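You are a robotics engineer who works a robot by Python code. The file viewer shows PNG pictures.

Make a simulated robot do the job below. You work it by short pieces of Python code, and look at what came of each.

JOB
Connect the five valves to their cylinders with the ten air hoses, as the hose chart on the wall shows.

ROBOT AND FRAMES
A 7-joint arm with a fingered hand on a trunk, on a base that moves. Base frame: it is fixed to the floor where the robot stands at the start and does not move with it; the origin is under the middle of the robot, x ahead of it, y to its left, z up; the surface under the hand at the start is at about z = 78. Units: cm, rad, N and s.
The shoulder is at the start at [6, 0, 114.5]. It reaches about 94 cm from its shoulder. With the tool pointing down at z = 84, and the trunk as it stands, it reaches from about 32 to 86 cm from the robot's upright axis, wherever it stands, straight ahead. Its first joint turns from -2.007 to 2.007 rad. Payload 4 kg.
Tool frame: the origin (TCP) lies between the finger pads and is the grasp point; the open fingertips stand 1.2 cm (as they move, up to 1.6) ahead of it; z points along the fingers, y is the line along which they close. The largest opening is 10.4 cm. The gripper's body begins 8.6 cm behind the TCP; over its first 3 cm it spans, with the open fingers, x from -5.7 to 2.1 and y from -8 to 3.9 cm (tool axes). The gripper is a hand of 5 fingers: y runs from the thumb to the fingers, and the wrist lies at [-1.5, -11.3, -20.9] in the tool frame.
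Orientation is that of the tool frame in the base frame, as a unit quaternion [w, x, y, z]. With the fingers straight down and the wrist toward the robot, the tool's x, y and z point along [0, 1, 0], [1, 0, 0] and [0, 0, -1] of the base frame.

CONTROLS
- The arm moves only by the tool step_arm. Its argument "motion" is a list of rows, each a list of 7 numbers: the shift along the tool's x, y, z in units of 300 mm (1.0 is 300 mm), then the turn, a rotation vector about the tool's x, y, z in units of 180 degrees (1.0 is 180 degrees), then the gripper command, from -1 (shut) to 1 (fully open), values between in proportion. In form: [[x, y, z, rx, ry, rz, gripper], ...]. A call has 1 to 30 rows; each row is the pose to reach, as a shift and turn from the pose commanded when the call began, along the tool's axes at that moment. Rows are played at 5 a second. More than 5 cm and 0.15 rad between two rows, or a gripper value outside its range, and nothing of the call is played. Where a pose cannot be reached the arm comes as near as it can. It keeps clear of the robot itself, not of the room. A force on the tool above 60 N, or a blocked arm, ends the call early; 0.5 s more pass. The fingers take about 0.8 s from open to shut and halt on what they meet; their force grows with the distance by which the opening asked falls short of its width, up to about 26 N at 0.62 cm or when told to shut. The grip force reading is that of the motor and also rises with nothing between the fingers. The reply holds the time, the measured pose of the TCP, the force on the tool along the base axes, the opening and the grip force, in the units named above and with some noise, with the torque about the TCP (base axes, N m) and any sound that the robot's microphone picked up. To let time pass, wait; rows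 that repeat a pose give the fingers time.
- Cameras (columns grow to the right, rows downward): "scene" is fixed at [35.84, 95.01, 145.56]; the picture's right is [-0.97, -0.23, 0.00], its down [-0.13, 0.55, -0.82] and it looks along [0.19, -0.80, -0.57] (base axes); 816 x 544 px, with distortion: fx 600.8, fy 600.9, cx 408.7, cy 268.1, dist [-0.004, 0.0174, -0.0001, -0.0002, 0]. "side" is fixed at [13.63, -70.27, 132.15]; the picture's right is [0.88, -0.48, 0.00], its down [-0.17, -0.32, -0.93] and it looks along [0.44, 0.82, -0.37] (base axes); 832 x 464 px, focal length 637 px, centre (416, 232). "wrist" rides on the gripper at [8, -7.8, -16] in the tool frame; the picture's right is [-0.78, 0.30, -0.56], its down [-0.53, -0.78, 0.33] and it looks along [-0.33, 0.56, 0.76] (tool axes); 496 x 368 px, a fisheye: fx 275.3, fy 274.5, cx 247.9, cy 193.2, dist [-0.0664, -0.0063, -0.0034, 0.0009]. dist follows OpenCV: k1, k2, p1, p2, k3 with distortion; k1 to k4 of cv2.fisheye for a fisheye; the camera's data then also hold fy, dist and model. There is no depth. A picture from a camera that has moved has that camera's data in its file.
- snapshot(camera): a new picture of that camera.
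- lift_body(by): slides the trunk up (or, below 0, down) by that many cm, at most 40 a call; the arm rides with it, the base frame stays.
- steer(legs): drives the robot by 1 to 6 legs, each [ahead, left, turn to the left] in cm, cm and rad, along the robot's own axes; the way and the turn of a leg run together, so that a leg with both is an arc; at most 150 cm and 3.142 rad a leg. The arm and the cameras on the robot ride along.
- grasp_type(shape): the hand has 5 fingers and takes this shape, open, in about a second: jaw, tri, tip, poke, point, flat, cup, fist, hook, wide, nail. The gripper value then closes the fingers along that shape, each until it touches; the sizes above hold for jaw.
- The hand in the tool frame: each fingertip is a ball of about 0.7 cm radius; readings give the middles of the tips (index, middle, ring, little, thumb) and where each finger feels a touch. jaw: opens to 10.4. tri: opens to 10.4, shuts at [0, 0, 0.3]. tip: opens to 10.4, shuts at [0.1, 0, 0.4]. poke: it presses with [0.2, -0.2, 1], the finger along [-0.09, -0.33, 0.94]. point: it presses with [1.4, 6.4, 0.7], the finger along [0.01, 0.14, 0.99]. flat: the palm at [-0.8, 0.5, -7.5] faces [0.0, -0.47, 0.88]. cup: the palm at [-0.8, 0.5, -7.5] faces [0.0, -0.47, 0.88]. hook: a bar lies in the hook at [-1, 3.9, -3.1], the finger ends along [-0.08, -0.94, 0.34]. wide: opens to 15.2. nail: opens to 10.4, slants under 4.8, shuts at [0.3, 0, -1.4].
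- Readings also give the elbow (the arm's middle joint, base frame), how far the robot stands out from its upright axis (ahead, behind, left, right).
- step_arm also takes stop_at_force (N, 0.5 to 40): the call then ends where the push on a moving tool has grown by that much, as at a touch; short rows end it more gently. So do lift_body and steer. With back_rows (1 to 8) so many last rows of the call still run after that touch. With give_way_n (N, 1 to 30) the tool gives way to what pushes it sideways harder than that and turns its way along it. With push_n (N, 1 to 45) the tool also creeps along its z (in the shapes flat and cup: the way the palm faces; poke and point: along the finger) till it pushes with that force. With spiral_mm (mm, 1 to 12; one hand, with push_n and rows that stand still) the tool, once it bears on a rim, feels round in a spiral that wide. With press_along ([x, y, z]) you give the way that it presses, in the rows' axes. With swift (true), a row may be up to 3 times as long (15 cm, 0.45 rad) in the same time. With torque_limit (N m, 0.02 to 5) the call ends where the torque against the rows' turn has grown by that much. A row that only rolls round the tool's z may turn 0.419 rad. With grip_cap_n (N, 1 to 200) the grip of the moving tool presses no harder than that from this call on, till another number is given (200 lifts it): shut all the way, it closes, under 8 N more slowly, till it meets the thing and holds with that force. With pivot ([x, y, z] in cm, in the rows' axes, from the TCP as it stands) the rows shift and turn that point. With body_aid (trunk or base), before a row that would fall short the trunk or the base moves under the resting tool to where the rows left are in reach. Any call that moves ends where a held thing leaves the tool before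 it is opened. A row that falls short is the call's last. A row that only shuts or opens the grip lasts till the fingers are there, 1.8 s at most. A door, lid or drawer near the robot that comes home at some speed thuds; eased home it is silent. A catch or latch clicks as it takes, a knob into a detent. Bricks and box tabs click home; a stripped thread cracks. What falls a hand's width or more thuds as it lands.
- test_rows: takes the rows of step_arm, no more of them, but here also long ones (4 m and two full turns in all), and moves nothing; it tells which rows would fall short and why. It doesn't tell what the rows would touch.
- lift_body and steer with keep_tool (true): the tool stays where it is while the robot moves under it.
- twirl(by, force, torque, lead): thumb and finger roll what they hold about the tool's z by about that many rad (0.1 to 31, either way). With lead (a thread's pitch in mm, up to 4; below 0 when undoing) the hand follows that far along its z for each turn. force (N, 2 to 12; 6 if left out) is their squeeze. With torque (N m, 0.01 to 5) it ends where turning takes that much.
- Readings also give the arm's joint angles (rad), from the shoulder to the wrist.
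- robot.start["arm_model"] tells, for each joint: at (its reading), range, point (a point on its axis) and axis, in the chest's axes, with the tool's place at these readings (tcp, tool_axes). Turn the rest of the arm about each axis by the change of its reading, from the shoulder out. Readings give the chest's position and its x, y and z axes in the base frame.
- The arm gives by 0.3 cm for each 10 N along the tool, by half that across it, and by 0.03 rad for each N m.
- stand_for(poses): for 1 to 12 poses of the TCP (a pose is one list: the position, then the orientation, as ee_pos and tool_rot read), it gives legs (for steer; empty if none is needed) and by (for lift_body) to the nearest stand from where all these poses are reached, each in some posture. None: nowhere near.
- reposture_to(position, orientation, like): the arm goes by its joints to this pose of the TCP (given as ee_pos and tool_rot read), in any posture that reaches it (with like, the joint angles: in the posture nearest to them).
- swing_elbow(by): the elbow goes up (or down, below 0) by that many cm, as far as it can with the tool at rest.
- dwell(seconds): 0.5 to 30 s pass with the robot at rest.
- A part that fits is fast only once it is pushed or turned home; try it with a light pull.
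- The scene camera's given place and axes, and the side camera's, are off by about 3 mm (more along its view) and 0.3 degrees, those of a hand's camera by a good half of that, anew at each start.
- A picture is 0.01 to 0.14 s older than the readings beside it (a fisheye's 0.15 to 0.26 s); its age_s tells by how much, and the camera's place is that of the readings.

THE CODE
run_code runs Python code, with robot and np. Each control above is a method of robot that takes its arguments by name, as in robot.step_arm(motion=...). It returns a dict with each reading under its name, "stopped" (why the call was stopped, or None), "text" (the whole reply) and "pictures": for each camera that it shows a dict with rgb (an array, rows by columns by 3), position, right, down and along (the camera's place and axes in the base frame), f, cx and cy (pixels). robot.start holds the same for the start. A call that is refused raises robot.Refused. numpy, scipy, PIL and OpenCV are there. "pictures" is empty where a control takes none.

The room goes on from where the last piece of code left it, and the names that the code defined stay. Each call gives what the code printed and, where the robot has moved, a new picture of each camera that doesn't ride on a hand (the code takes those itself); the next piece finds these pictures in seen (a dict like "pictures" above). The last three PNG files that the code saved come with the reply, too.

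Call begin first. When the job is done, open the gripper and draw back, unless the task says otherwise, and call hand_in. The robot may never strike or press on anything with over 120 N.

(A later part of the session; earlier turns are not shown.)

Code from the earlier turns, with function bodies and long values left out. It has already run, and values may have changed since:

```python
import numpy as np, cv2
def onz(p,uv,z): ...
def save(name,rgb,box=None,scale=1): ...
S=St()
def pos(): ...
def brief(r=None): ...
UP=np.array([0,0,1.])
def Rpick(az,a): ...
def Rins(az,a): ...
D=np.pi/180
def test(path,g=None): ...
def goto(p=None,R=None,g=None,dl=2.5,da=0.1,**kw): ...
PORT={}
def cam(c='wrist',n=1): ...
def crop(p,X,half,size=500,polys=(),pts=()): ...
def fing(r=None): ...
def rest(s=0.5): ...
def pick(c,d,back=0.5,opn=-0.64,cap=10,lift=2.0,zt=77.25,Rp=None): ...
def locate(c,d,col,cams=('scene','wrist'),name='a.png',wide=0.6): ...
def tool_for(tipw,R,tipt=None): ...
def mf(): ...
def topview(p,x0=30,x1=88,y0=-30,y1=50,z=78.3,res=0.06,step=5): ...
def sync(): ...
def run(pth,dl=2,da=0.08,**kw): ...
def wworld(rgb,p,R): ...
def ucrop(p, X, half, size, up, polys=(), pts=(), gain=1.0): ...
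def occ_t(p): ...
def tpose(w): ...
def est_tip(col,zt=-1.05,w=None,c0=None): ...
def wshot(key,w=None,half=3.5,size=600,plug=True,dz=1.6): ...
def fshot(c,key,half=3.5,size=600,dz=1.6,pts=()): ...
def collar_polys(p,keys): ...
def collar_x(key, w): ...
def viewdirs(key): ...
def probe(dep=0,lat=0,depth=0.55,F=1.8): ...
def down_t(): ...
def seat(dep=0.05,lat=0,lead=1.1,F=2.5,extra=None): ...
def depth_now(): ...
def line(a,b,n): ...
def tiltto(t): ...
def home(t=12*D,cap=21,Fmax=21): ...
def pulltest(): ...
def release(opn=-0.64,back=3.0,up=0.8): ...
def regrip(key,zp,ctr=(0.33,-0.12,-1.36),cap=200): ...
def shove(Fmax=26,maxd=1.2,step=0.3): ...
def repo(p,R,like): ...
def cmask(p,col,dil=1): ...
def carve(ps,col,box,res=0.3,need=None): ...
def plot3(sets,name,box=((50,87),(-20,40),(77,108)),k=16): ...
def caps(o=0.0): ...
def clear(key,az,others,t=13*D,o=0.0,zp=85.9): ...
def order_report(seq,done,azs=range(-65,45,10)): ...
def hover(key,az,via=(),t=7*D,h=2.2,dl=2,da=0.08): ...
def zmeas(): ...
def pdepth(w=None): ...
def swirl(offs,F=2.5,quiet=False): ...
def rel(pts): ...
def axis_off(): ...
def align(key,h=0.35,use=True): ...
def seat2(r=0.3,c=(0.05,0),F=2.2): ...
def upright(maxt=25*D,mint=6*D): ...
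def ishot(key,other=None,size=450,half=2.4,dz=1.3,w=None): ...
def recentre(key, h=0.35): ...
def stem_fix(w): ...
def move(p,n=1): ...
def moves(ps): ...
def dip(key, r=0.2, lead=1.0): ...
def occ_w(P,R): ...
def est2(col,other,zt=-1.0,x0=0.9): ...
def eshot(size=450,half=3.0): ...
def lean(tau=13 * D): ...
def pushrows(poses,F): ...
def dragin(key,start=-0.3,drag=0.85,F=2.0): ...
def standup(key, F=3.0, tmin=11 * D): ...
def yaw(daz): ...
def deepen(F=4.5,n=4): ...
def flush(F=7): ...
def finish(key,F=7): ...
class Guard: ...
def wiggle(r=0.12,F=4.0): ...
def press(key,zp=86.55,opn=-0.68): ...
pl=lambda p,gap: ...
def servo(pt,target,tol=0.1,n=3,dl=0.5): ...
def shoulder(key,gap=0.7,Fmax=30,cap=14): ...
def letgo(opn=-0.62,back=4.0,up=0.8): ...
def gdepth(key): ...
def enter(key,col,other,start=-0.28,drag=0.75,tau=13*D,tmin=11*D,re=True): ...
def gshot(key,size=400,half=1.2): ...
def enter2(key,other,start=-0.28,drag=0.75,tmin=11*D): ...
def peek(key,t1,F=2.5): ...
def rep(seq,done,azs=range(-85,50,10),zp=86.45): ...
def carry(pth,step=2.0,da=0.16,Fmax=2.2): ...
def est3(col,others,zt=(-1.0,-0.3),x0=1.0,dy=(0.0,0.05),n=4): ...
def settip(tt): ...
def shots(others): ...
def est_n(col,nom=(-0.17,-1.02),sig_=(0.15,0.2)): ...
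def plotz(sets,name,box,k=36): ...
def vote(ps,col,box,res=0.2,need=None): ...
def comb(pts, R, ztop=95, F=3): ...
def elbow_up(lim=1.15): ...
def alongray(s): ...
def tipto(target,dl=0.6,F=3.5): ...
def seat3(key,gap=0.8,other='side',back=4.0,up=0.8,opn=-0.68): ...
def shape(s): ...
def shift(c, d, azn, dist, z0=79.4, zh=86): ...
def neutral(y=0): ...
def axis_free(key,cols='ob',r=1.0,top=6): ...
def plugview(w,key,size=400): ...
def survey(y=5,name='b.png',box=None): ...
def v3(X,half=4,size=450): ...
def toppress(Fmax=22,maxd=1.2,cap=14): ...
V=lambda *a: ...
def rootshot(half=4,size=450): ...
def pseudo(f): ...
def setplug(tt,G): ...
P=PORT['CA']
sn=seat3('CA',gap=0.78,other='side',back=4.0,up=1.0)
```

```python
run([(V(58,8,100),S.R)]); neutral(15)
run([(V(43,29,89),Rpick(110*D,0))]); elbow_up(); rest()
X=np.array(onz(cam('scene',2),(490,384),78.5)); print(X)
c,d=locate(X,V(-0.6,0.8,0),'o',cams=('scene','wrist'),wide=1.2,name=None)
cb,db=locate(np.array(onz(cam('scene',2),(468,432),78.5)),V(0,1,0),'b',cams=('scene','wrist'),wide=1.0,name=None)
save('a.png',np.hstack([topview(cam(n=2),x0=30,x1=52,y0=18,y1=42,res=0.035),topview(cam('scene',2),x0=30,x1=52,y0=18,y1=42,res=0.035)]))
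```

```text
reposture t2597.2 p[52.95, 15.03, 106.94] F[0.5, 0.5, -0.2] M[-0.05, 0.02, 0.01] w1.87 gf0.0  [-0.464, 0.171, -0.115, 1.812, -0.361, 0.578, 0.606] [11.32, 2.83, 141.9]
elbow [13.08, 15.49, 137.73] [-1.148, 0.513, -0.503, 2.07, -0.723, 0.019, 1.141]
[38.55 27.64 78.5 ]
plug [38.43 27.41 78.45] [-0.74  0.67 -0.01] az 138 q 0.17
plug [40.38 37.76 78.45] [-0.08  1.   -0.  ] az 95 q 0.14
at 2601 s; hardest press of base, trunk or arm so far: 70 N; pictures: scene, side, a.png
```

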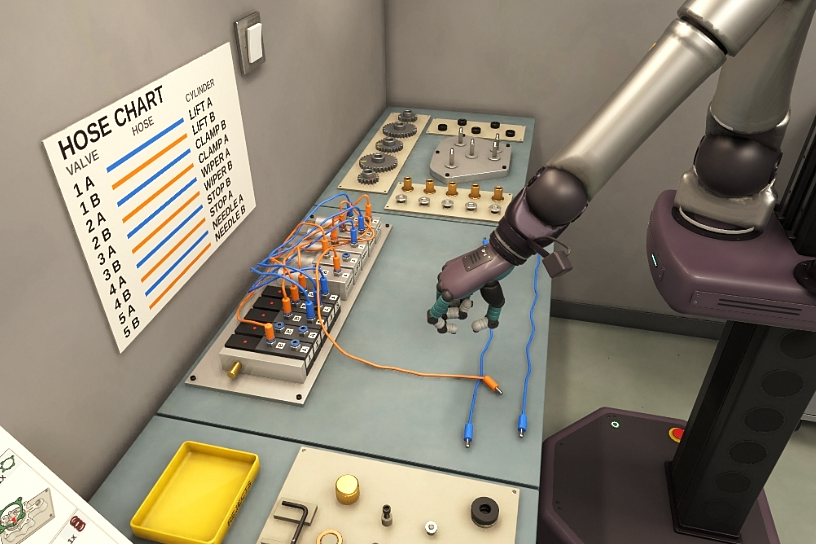

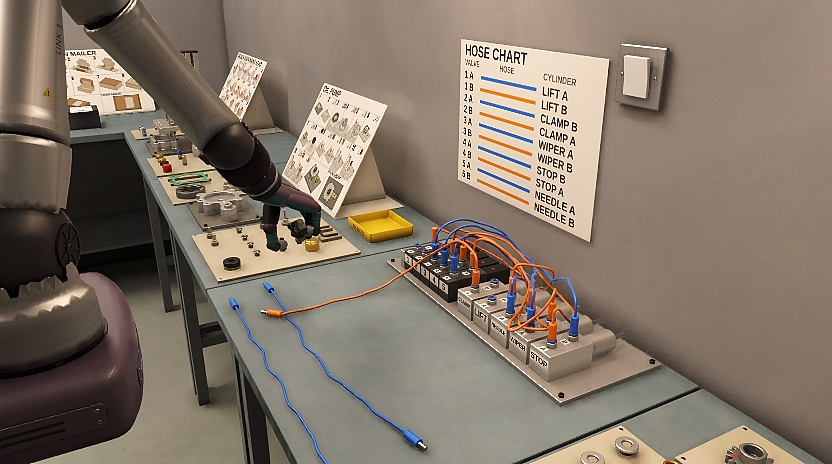

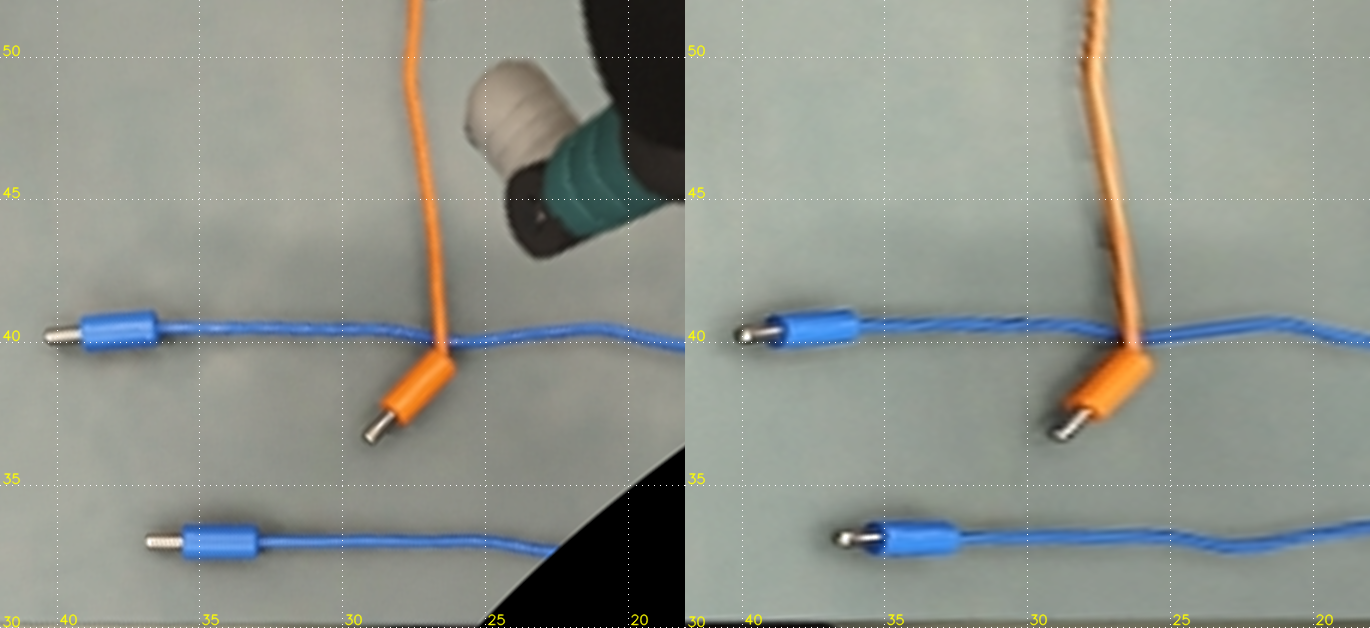

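```python
ok=shift(cb,db,5*D,4.5); elbow_up(); print(S.r['joint angles'])
a=topview(cam('scene',2),x0=30,x1=52,y0=18,y1=42,res=0.04)
# push with the hand turned so that the fingertips lie side by side along the plug
def shift2(c,azn,dist,azh=None,z0=79.3,zh=86,gap=1.6):
    shape('tip'); n=V(np.cos(azn),np.sin(azn),0); Rn=Rpick(azn if azh is None else azh,0); p0=c-gap*n+0.1*Rn[:,1]
    if not run([(np.r_[p0[:2],zh],Rn)]): return False
    elbow_up(); sync(); goto(np.r_[p0[:2],81],dl=1); rest(); v=p0-pos(); goto(np.r_[S.p[:2]+v[:2],S.p[2]+z0-pos()[2]],dl=0.3,stop_at_force=2.5); print(brief())
    goto(S.p+n*(dist+0.35),dl=0.3,stop_at_force=4); rest(); print(brief()); goto(S.p-0.5*n+[0,0,0.3]); goto(np.r_[S.p[:2],zh],dl=1.5); return True
c,d=locate(c,d,'o',cams=('scene','side'),wide=1.0,name=None)
ok=shift2(c+1.7*d,228*D,1.8,azh=48*D,gap=1.7)
save('a.png',np.hstack([a,topview(cam('scene',2),x0=30,x1=52,y0=18,y1=42,res=0.04),topview(cam(n=2),x0=30,x1=52,y0=18,y1=42,res=0.04)]))
```

```text
t2615.7 p[38.65, 37.5, 79.57] F[0.1, 0.0, 0.6] M[0.01, 0.01, 0.0] w0.00 gf5.1 
t2619.3 p[43.4, 37.98, 79.55] F[1.4, 0.2, 0.0] M[-0.02, 0.01, -0.03] w0.00 gf4.7 
elbow [14.62, 30.16, 122.51] [-1.288, 1.127, -0.663, 1.105, 0.122, 1.489, 2.26]
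[-1.288, 1.127, -0.663, 1.105, 0.122, 1.489, 2.26]
plug [38.52 27.41 78.49] [-0.76  0.65 -0.01] az 140 q 0.15
elbow [12.1, 21.57, 133.99] [-1.297, 0.702, -0.377, 1.829, -0.538, 0.834, 2.126]
t2631.3 p[38.44, 29.76, 79.25] F[0.7, -0.4, -0.2] M[-0.02, 0.03, 0.02] w0.00 gf5.2 
t2633.8 p[37.15, 28.02, 79.31] F[0.3, -0.4, 0.3] M[0.01, 0.02, 0.01] w0.00 gf4.6
at 2636 s; hardest press of base, trunk or arm so far: 70 N; pictures: scene, side, a.png
```

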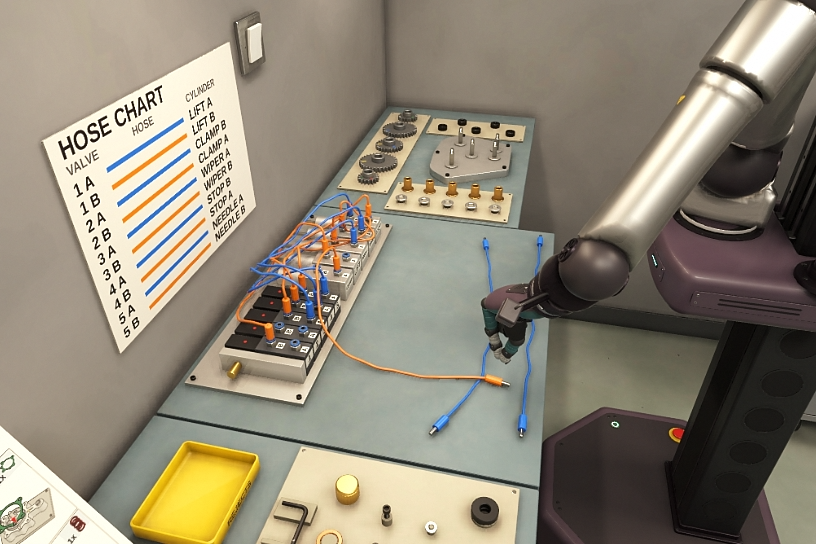

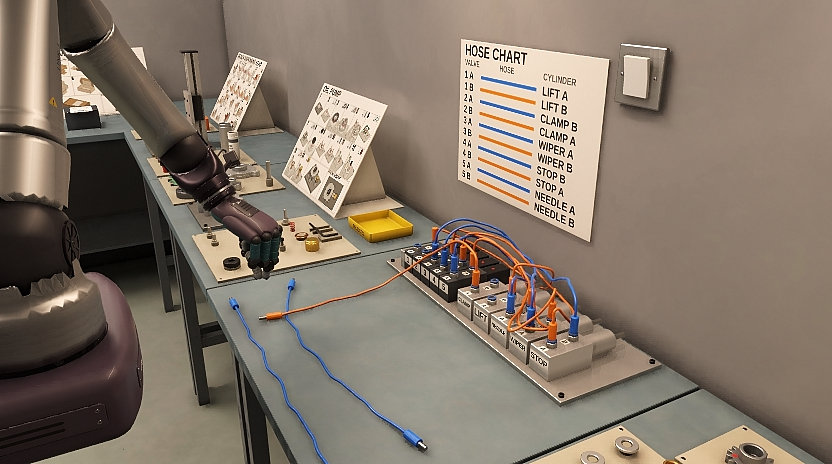

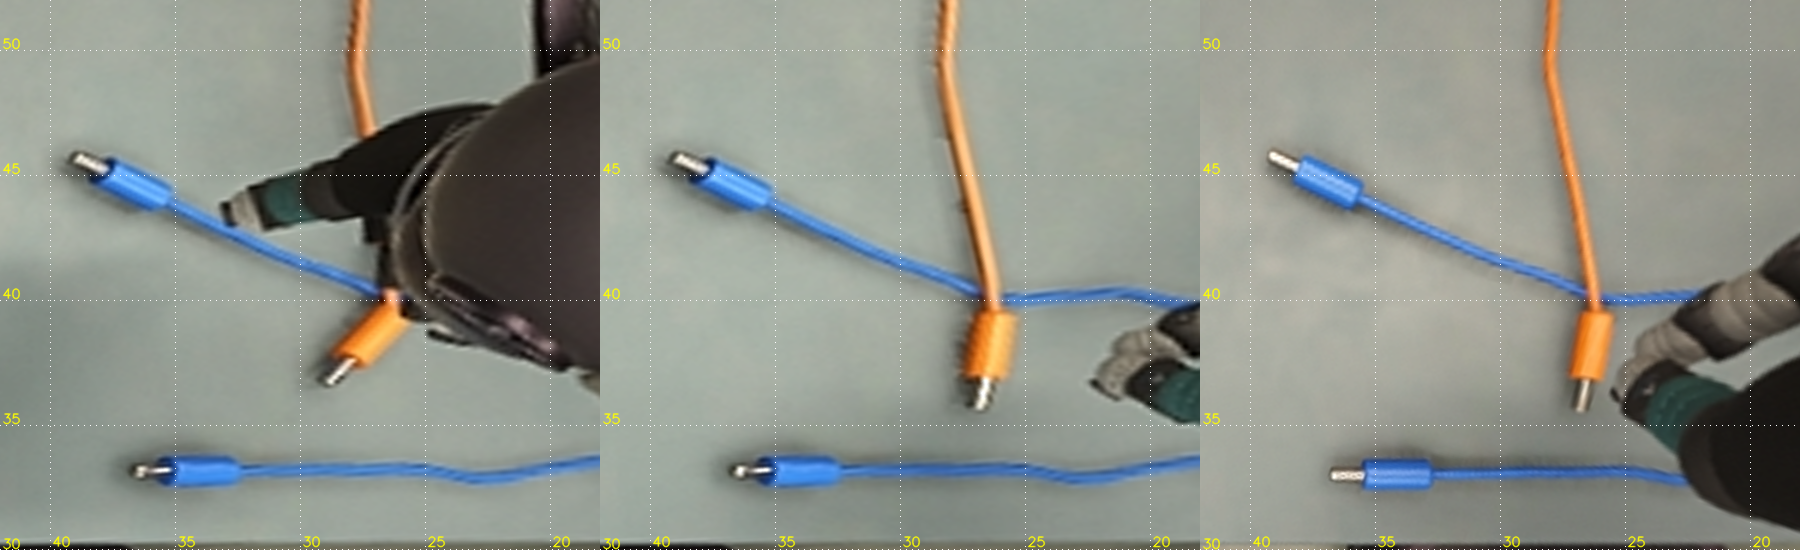

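```python
shape('nail'); c=V(38.2,26.4,78.5)
ok=run([(V(41,26,90),Rpick(110*D,0)),(np.r_[c[:2]+[0.5,0],86],Rpick(172*D,0))]); elbow_up()
c,d=locate(c,V(-1,0.14,0),'o',cams=('scene','wrist'),wide=0.8,name='b.png')
ok=ok and pick(c,d,back=0.55,opn=-0.66); print(ok,S.r['joint angles'])
if ok and S.r['gripper_force']>8:
    ok=run([(V(42,26,88),Rpick(172*D,0)),(V(50,25,97),Rins(5*D,50*D))],dl=1.5); rest(); elbow_up(); print(brief(),fing(),mf())
    save('a.png',rootshot(6,450))
```

```text
elbow [20.12, 12.11, 137.26] [-0.696, 0.567, -0.311, 2.07, -1.679, -0.688, 0.895]
plug [38.08 26.64 78.51] [-0.99  0.15  0.  ] az 171 q 0.11
!! follow ended: ep 0.54 er 0.001 t2652.7 p[38.69, 26.33, 77.31] F[-0.4, -0.3, 2.5] M[0.0, -0.02, 0.01] w1.75 gf0.0 STOP stopped in row 8: the force on the tool changed by as much as was asked; the commanded pose now lies on the row's line, as far along as the tool got
down t2652.7 p[38.69, 26.33, 77.31] F[-0.4, -0.3, 2.5] M[0.0, -0.02, 0.01] w1.75 gf0.0 STOP stopped in row 8: the force on the tool changed by as much as was asked; the commanded pose now lies on the row's line, as far along as the tool got tips [0.36, 1.6, -1.37] [0.15, -1.66, -1.44] touch [[0.62, 1.24, -0.69], None, None, None, None]
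shut t2654.2 p[38.71, 26.31, 77.27] F[-0.5, 0.2, 0.5] M[-0.01, -0.02, 0.0] w0.86 gf4.9  tips [0.41, 1.0, -1.37] [0.3, -1.3, -1.66] touch [[0.36, 0.5, -1.35], None, None, None, [0.28, -0.79, -1.45]]
up t2656.1 p[38.6, 26.45, 79.32] F[-0.8, -0.6, 0.1] M[-0.02, 0.01, 0.0] w0.67 gf10.0  tips [0.38, 0.93, -1.42] [0.25, -1.19, -1.59] touch [[0.34, 0.5, -1.16], None, None, None, [0.27, -0.71, -1.3]]
True [-0.637, 0.761, -0.236, 2.053, -1.421, -0.665, 0.621]
elbow [15.61, 7.75, 140.09] [-0.639, 0.361, -0.302, 2.08, -1.323, -0.543, 0.031]
t2661.0 p[49.93, 25.12, 96.88] F[-0.9, -0.5, -0.3] M[0.01, 0.02, 0.02] w0.57 gf9.9  tips [0.51, 0.9, -1.43] [0.35, -1.16, -1.5] touch [[0.5, 0.33, -1.27], None, None, None, [0.41, -0.72, -1.33]] [0.34, -0.06, -0.32]
at 2661 s; hardest press of base, trunk or arm so far: 70 N; pictures: scene, side, b.png, a.png
```

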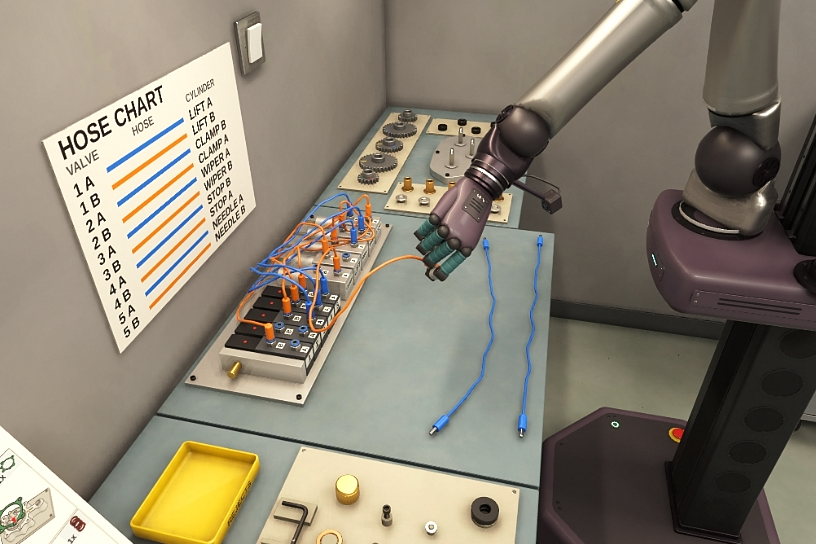

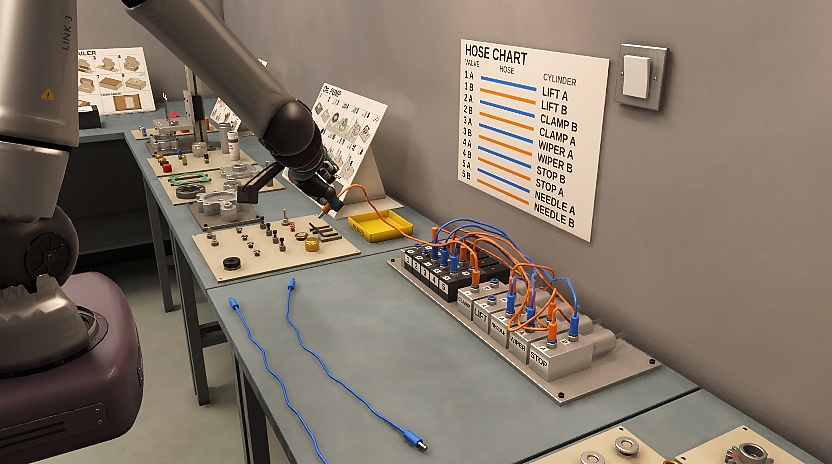

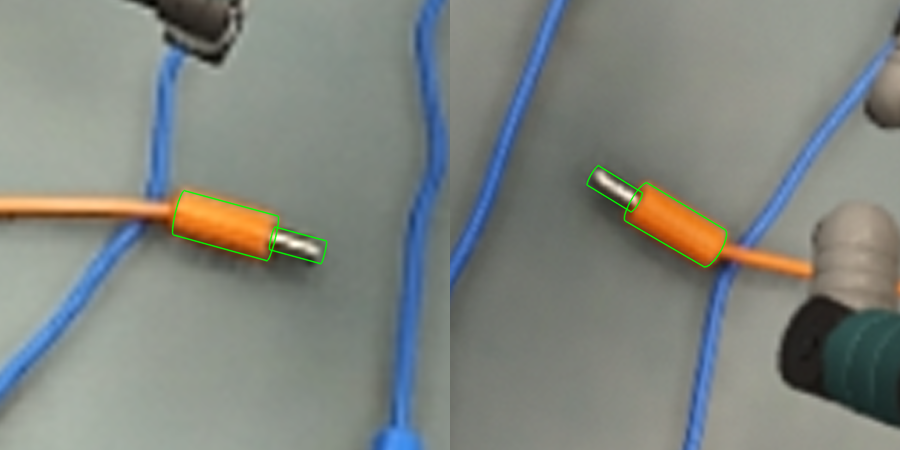

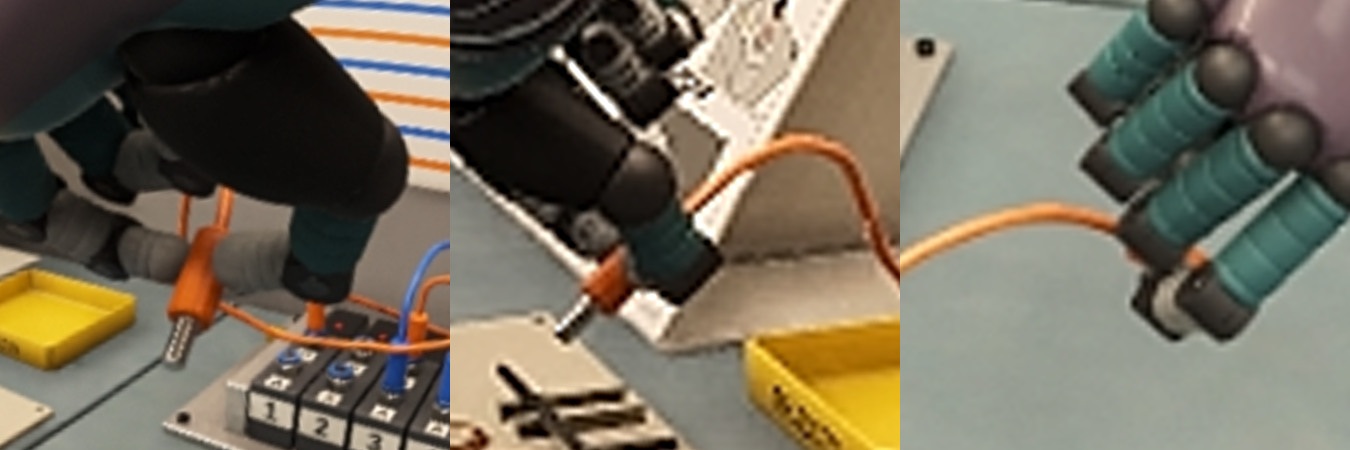

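```python
ok=carry([([58,27,108],Rins(5*D,35*D)),([70,33,114],Rins(0*D,25*D)),([80,38,113],Rins(-15*D,22*D))],step=2.0); elbow_up()
save('a.png',np.hstack([crop(cam('side',2),[76,22,99],20,700),crop(cam('scene',2),[74,20,95],18,700)]))
```

```text
carried t2681.6 p[79.9, 38.33, 112.92] F[-0.1, -0.3, -0.2] M[0.0, -0.03, -0.02] w0.59 gf10.1  [0.54, 0.02, -0.08] tips [0.32, 0.9, -1.28] [0.2, -1.12, -1.47] touch [[0.21, 0.38, -1.03], None, None, None, [0.37, -0.67, -1.32]] [-0.852, 0.991, -0.752, 0.888, -1.864, -0.213, 1.119]
elbow [26.64, 19.61, 128.49] [-0.763, 0.934, -0.508, 0.888, -2.342, -0.138, 1.408]
at 2683 s; hardest press of base, trunk or arm so far: 70 N; pictures: scene, side, a.png
```

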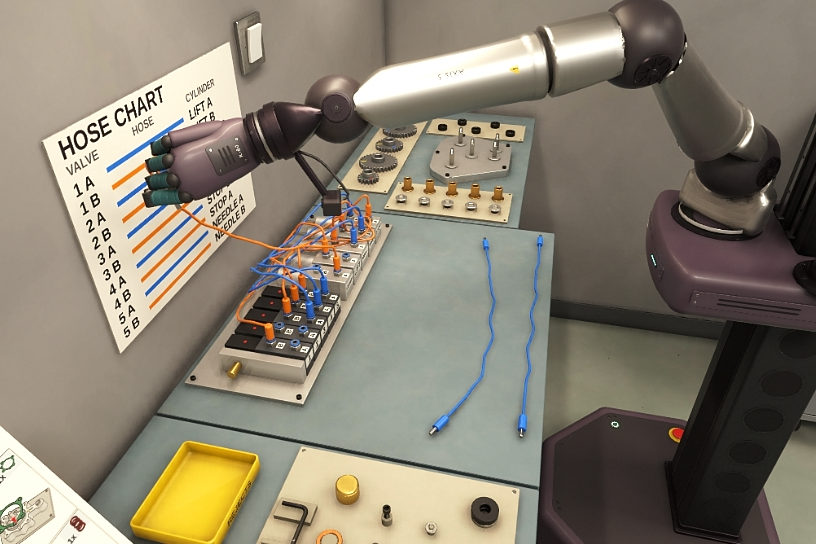

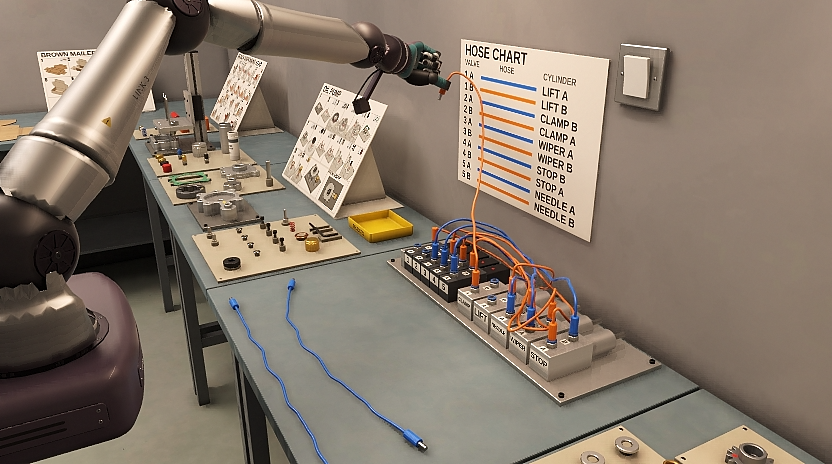

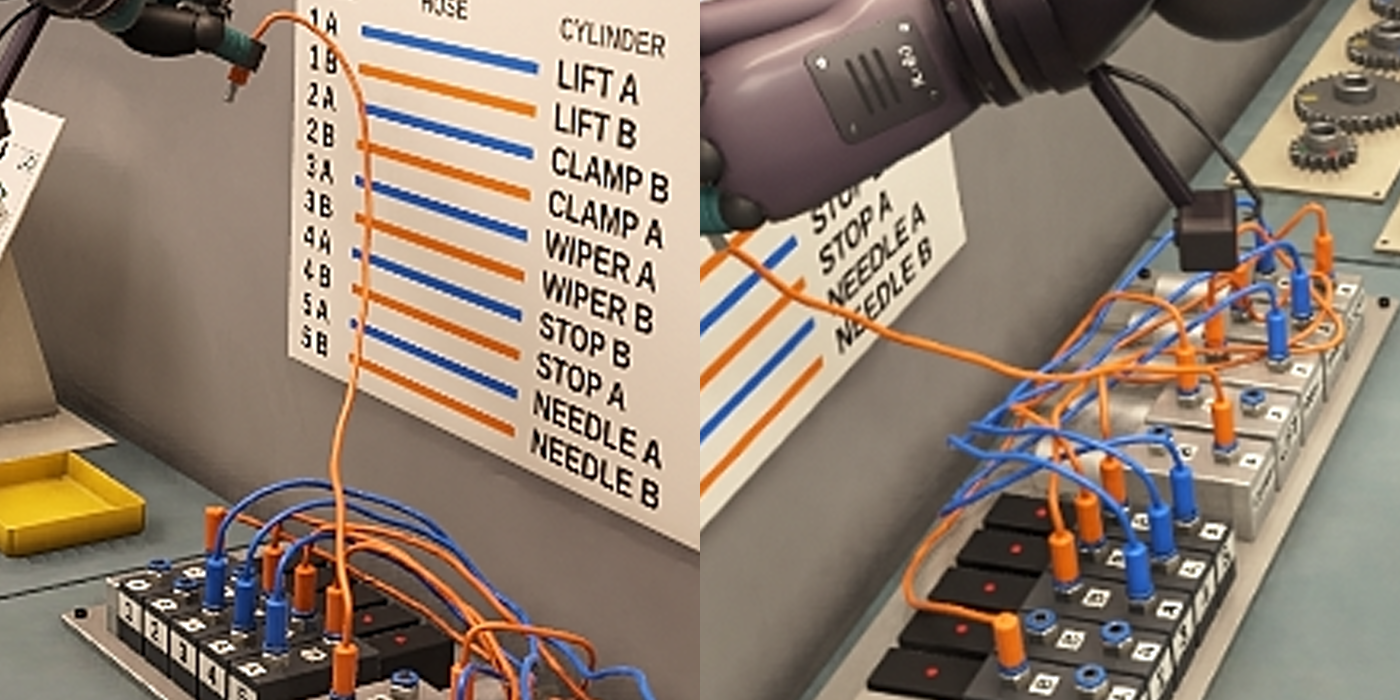

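```python
Ra=Rins(-68*D,17*D); P=PORT['2B']
pt=tool_for(P+[0,0,2.5],Ra)
pth=[(V(81,33,104),Rins(-20*D,20*D)),(V(80.5,31,96),Rins(-35*D,18*D)),(V(76,31,95),Rins(-58*D,17*D)),(V(73,29,94),Ra)]
print(test(pth+[(pt,Ra),(pt-[0,0,3.5],Rins(-68*D,12*D))])['text'][:200])
ok=carry(pth,step=2.0); elbow_up(1.2)
est_n('o'); save('a.png',shots(['side'])); save('b.png',np.hstack([crop(cam('scene',2),[74,20,88],16,550),crop(cam('side',2),[74,22,89],12,550),wshot('2B',S.w,half=8,size=550,dz=3)]))
```

```text
every row is in reach
fingertips at the last pose, as now bent (base frame): [[74.0, 27.2, 86.3], [71.3, 30.6, 88.3], [71.1, 30.9, 90.1], [70.8, 31.1, 91.4], [71.9, 26.6, 86.4]]
carried t2699.7 p[73.08, 28.71, 94.21] F[-0.4, 0.1, -0.5] M[0.02, 0.01, -0.04] w0.60 gf9.5  [0.15, -0.13, -0.1] tips [0.49, 1.0, -1.38] [0.32, -1.17, -1.49] touch [[0.35, 0.43, -1.12], None, None, None, [0.26, -0.69, -1.3]] [-0.843, 1.304, -0.36, 0.757, -1.162, 1.042, 0.557]
elbow [29.82, 23.76, 117.1] [-0.789, 1.285, -0.211, 0.757, -1.306, 1.093, 0.572]
tip_t [ 3.31 -0.26 -1.02] d_t [ 1.   -0.04 -0.04] q 0.15
stem fix -0.04 (score 144) tip_t [ 3.31 -0.21 -1.04]
est_n tip [ 3.29 -0.19 -1.  ] miss 0.03
at 2701 s; hardest press of base, trunk or arm so far: 70 N; pictures: scene, side, a.png, b.png
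```

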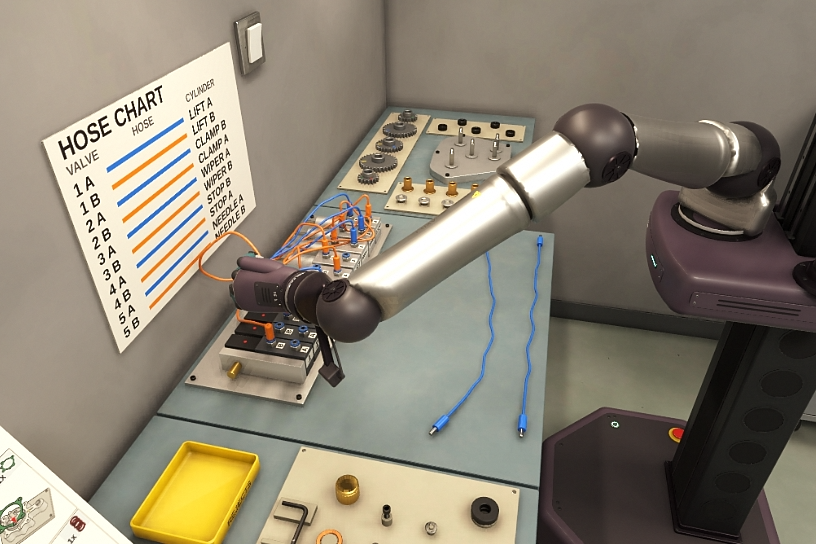

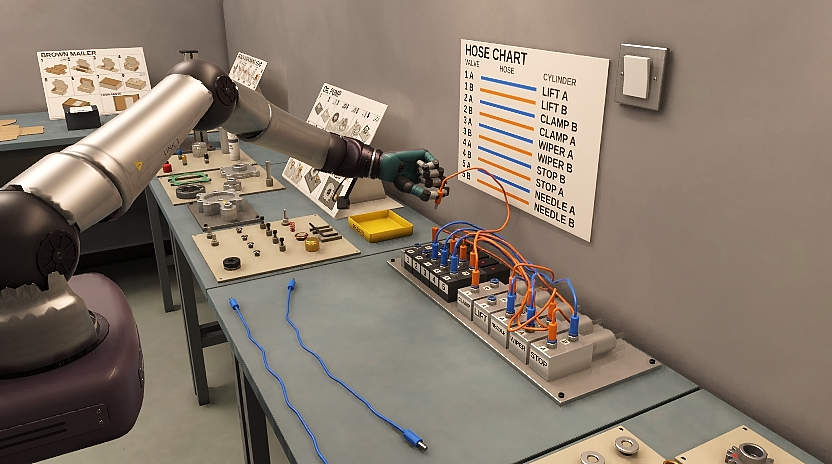

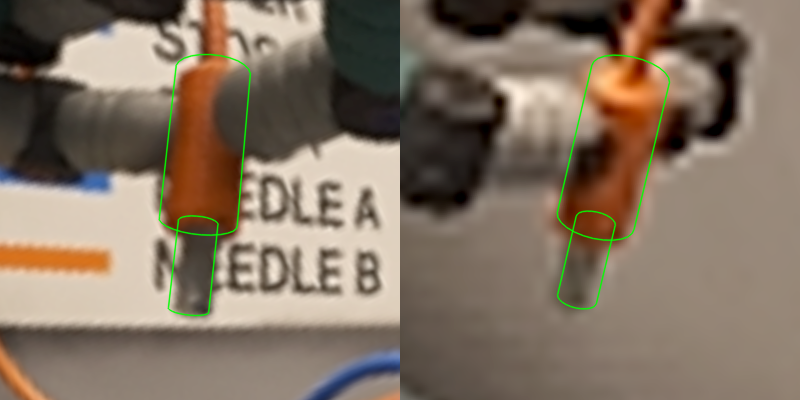

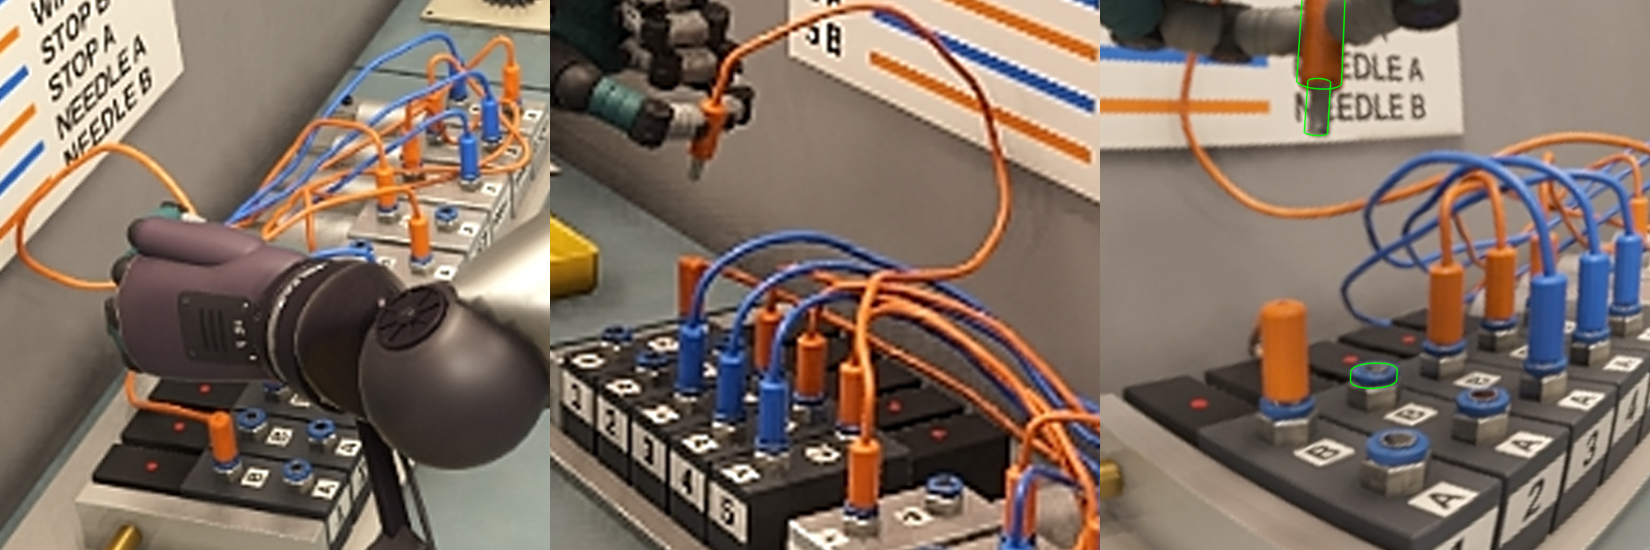

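```python
lean(13*D); tipto(P+[-0.1,0.5,4],dl=0.8); tipto(P+[-0.1,0.3,1.3],dl=0.5); elbow_up(1.3)
est_n('o'); save('a.png',shots(['side'])); save('b.png',np.hstack([crop(cam('side',2),[72,26,87],8,500),wshot('2B',S.w,half=6,size=500,dz=2)])); print(S.r['joint angles'],fing())
```

```text
t 15.3 lean [-0.08  0.21 -0.98] camera low at home 79.9
tip at [72.62 28.22 88.25] [0.09, -0.25, -0.13] 0.58
tip at [72.58 28.04 85.28] [-0.4, -0.07, 0.63] 0.58
elbow [30.17, 24.54, 113.84] [-0.785, 1.386, -0.26, 0.771, -1.339, 1.065, 0.7]
tip_t [ 3.3  -0.14 -1.02] d_t [ 1.    0.02 -0.  ] q 0.18
stem fix -0.04 (score 144) tip_t [ 3.3  -0.1  -1.04]
est_n tip [ 3.31 -0.11 -1.07] miss 0.08
[-0.785, 1.386, -0.26, 0.771, -1.339, 1.065, 0.7] tips [0.41, 0.89, -1.42] [0.35, -1.17, -1.58] touch [[0.2, 0.42, -1.18], None, None, None, [0.29, -0.73, -1.35]]
at 2708 s; hardest press of base, trunk or arm so far: 70 N; pictures: scene, side, a.png, b.png
```

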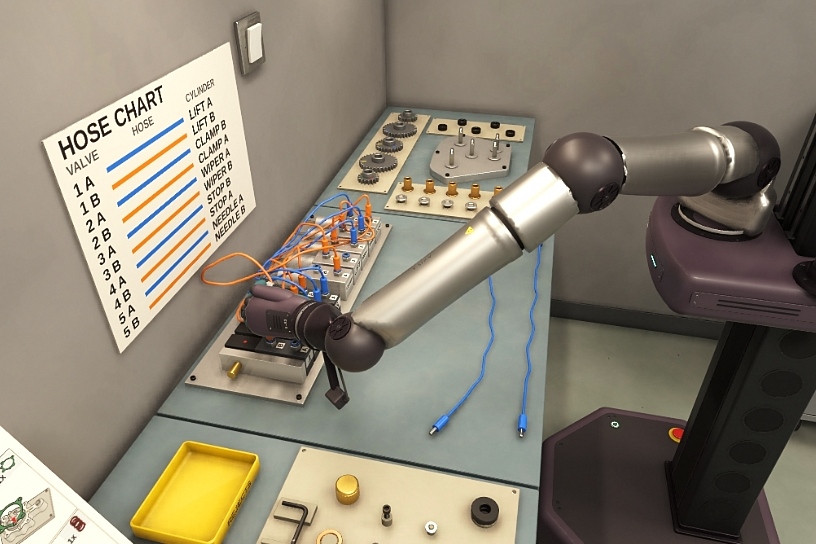

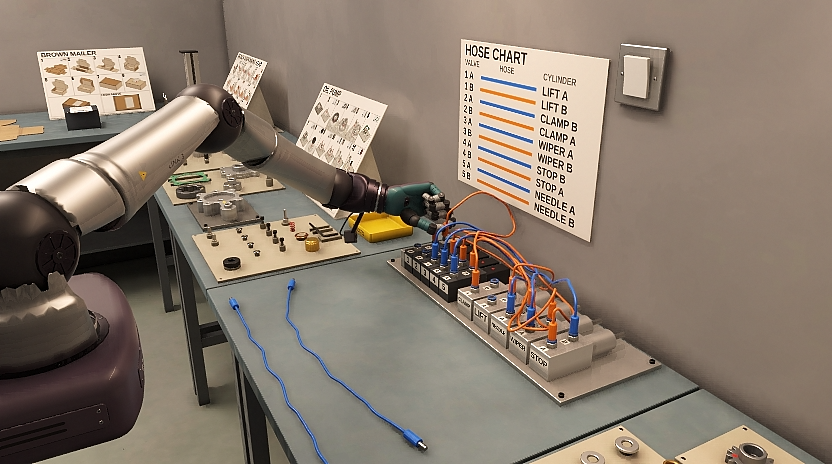

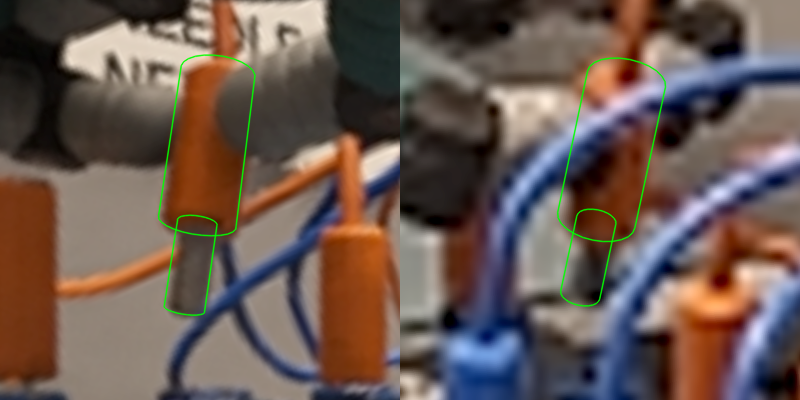

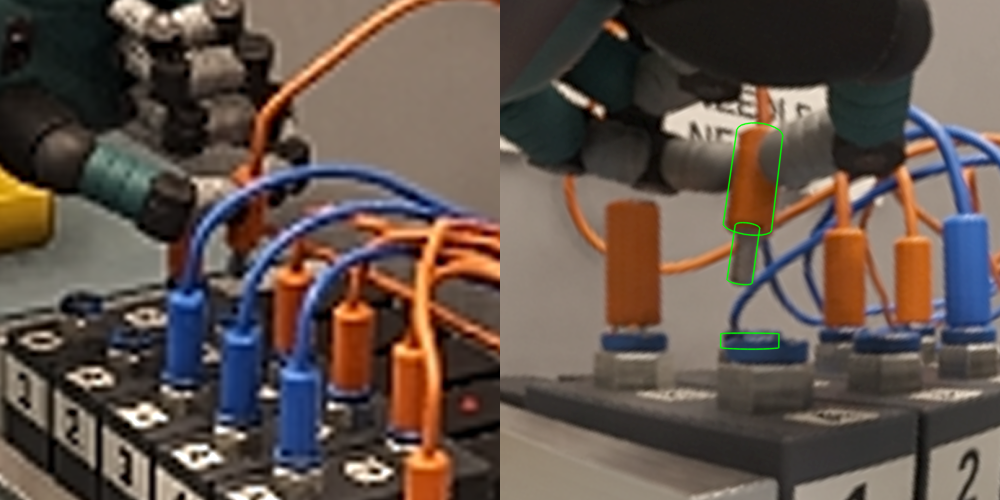

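```python
w=cam(n=6); save('a.png',np.hstack([ucrop(w,PORT[k]+[0,0,0.2],1.1,400,UP)[0] for k in ('1B','3B','4B','3A')])); save('b.png',np.hstack([plugview(w,k) for k in ('1B','3B','4B','3A')])); print(w['position'])
```

```text
[59.61 39.65 84.64]
at 2708 s; hardest press of base, trunk or arm so far: 70 N; pictures: a.png, b.png
```

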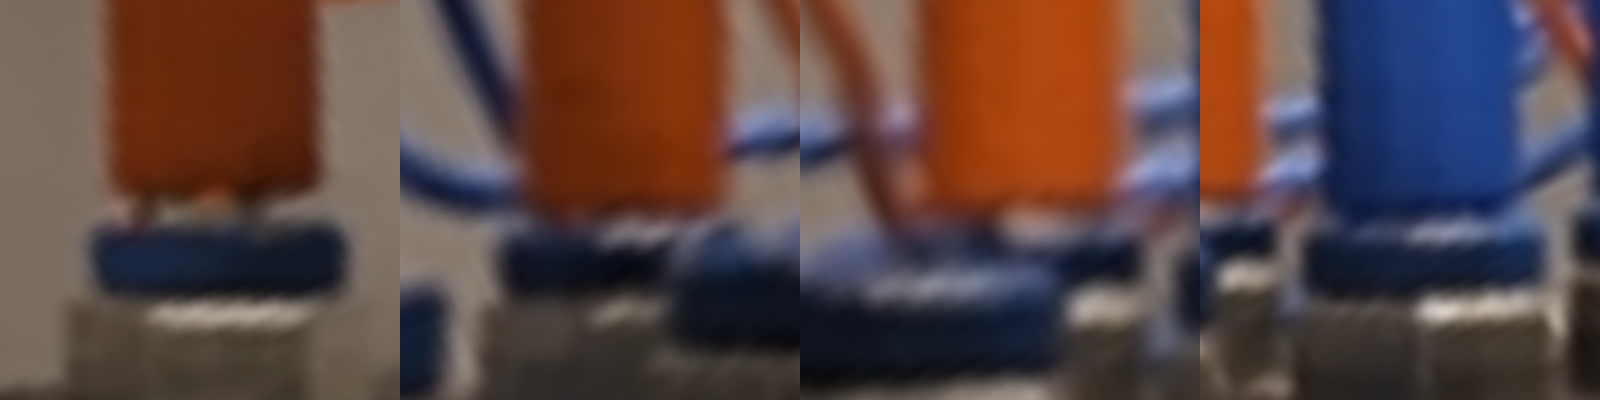

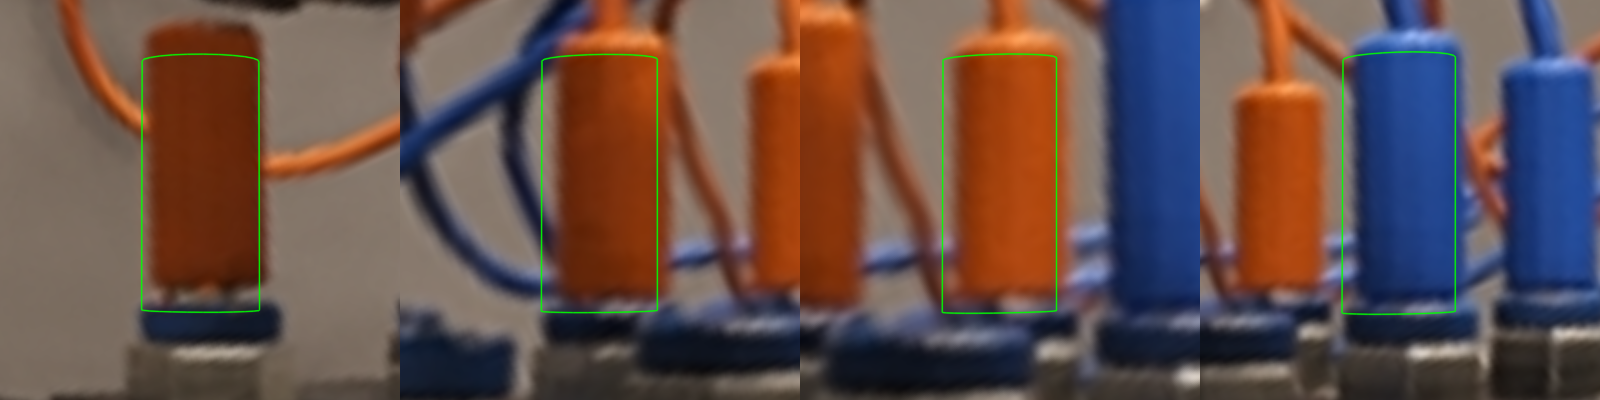

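```python
lean(13*D); est_n('o'); dp=enter2('2B','side',start=-0.28,drag=0.70,tmin=13*D); print(brief())
```

```text
t 13.9 lean [-0.08  0.21 -0.97] camera low at home 79.7
tip_t [ 3.28 -0.12 -1.02] d_t [ 1.    0.02 -0.01] q 0.18
stem fix -0.01 (score 144) tip_t [ 3.28 -0.11 -1.02]
est_n tip [ 3.3  -0.13 -1.06] miss 0.06
dragged: depth 0.26 [-0.69, 1.32, 0.93]
stood up by [-0.47  0.95] depth 0.38 [0.39, -0.42, 3.55]
off axis [ 0.05 -0.1 ]
wiggled [1.77, 0.57, 3.85] z 86.47
depth 0.64 tips [0.43, 0.91, -1.29] [0.17, -1.25, -1.53] touch [[0.43, 0.42, -1.24], None, None, None, [0.14, -0.65, -1.19]] [-0.778, 1.449, -0.244, 0.716, -1.361, 1.087, 0.677]
t2727.5 p[73.36, 26.58, 86.47] F[1.1, 0.0, 2.8] M[0.04, -0.03, -0.05] w0.47 gf10.0
at 2728 s; hardest press of base, trunk or arm so far: 70 N; pictures: scene, side, a.png
```

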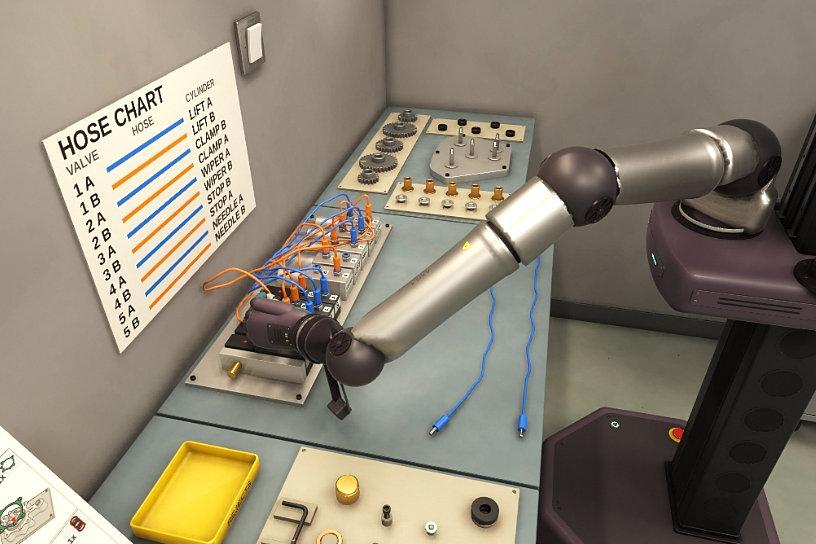

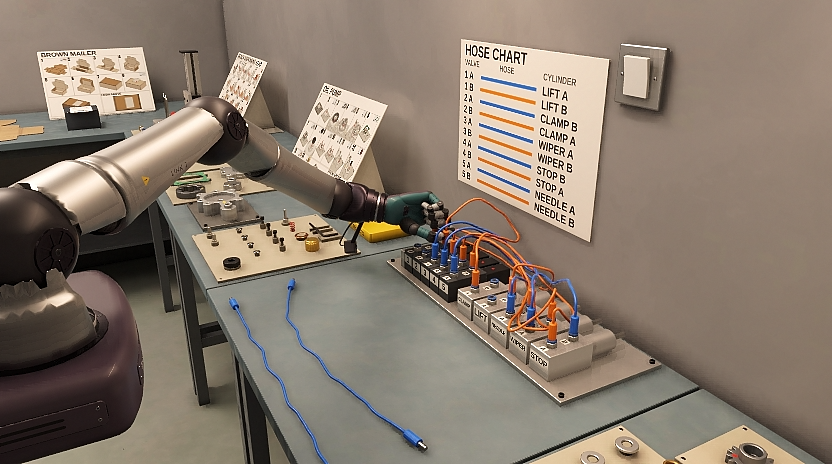

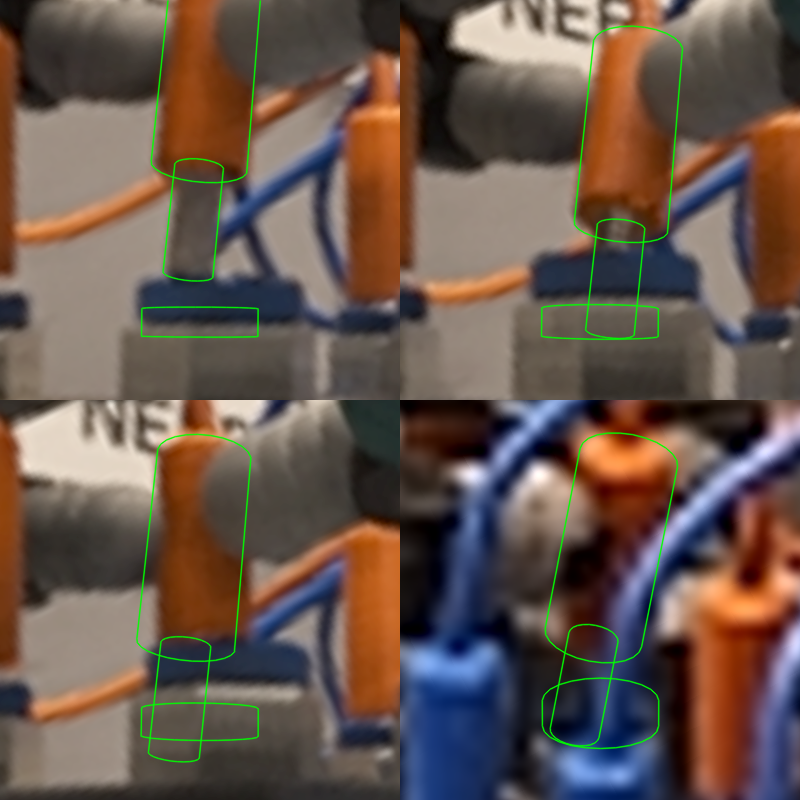

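```python
peek('2B',25*D); w=cam(n=3); save('a.png',np.hstack([wshot('2B',w,plug=False,half=2.2,size=500,dz=1.2),wshot('2B',w,plug=False,half=1.0,size=500,dz=0.3)])); print(S.r['joint angles'])
```

```text
[0.57, 0.4, 3.66] tips [0.43, 0.91, -1.29] [0.17, -1.25, -1.53] touch [[0.56, 0.38, -1.07], None, None, None, [0.33, -0.64, -1.19]] depth 0.73
[-0.737, 1.346, -0.18, 0.806, -1.299, 0.974, 0.721]
at 2730 s; hardest press of base, trunk or arm so far: 70 N; pictures: scene, side, a.png
```

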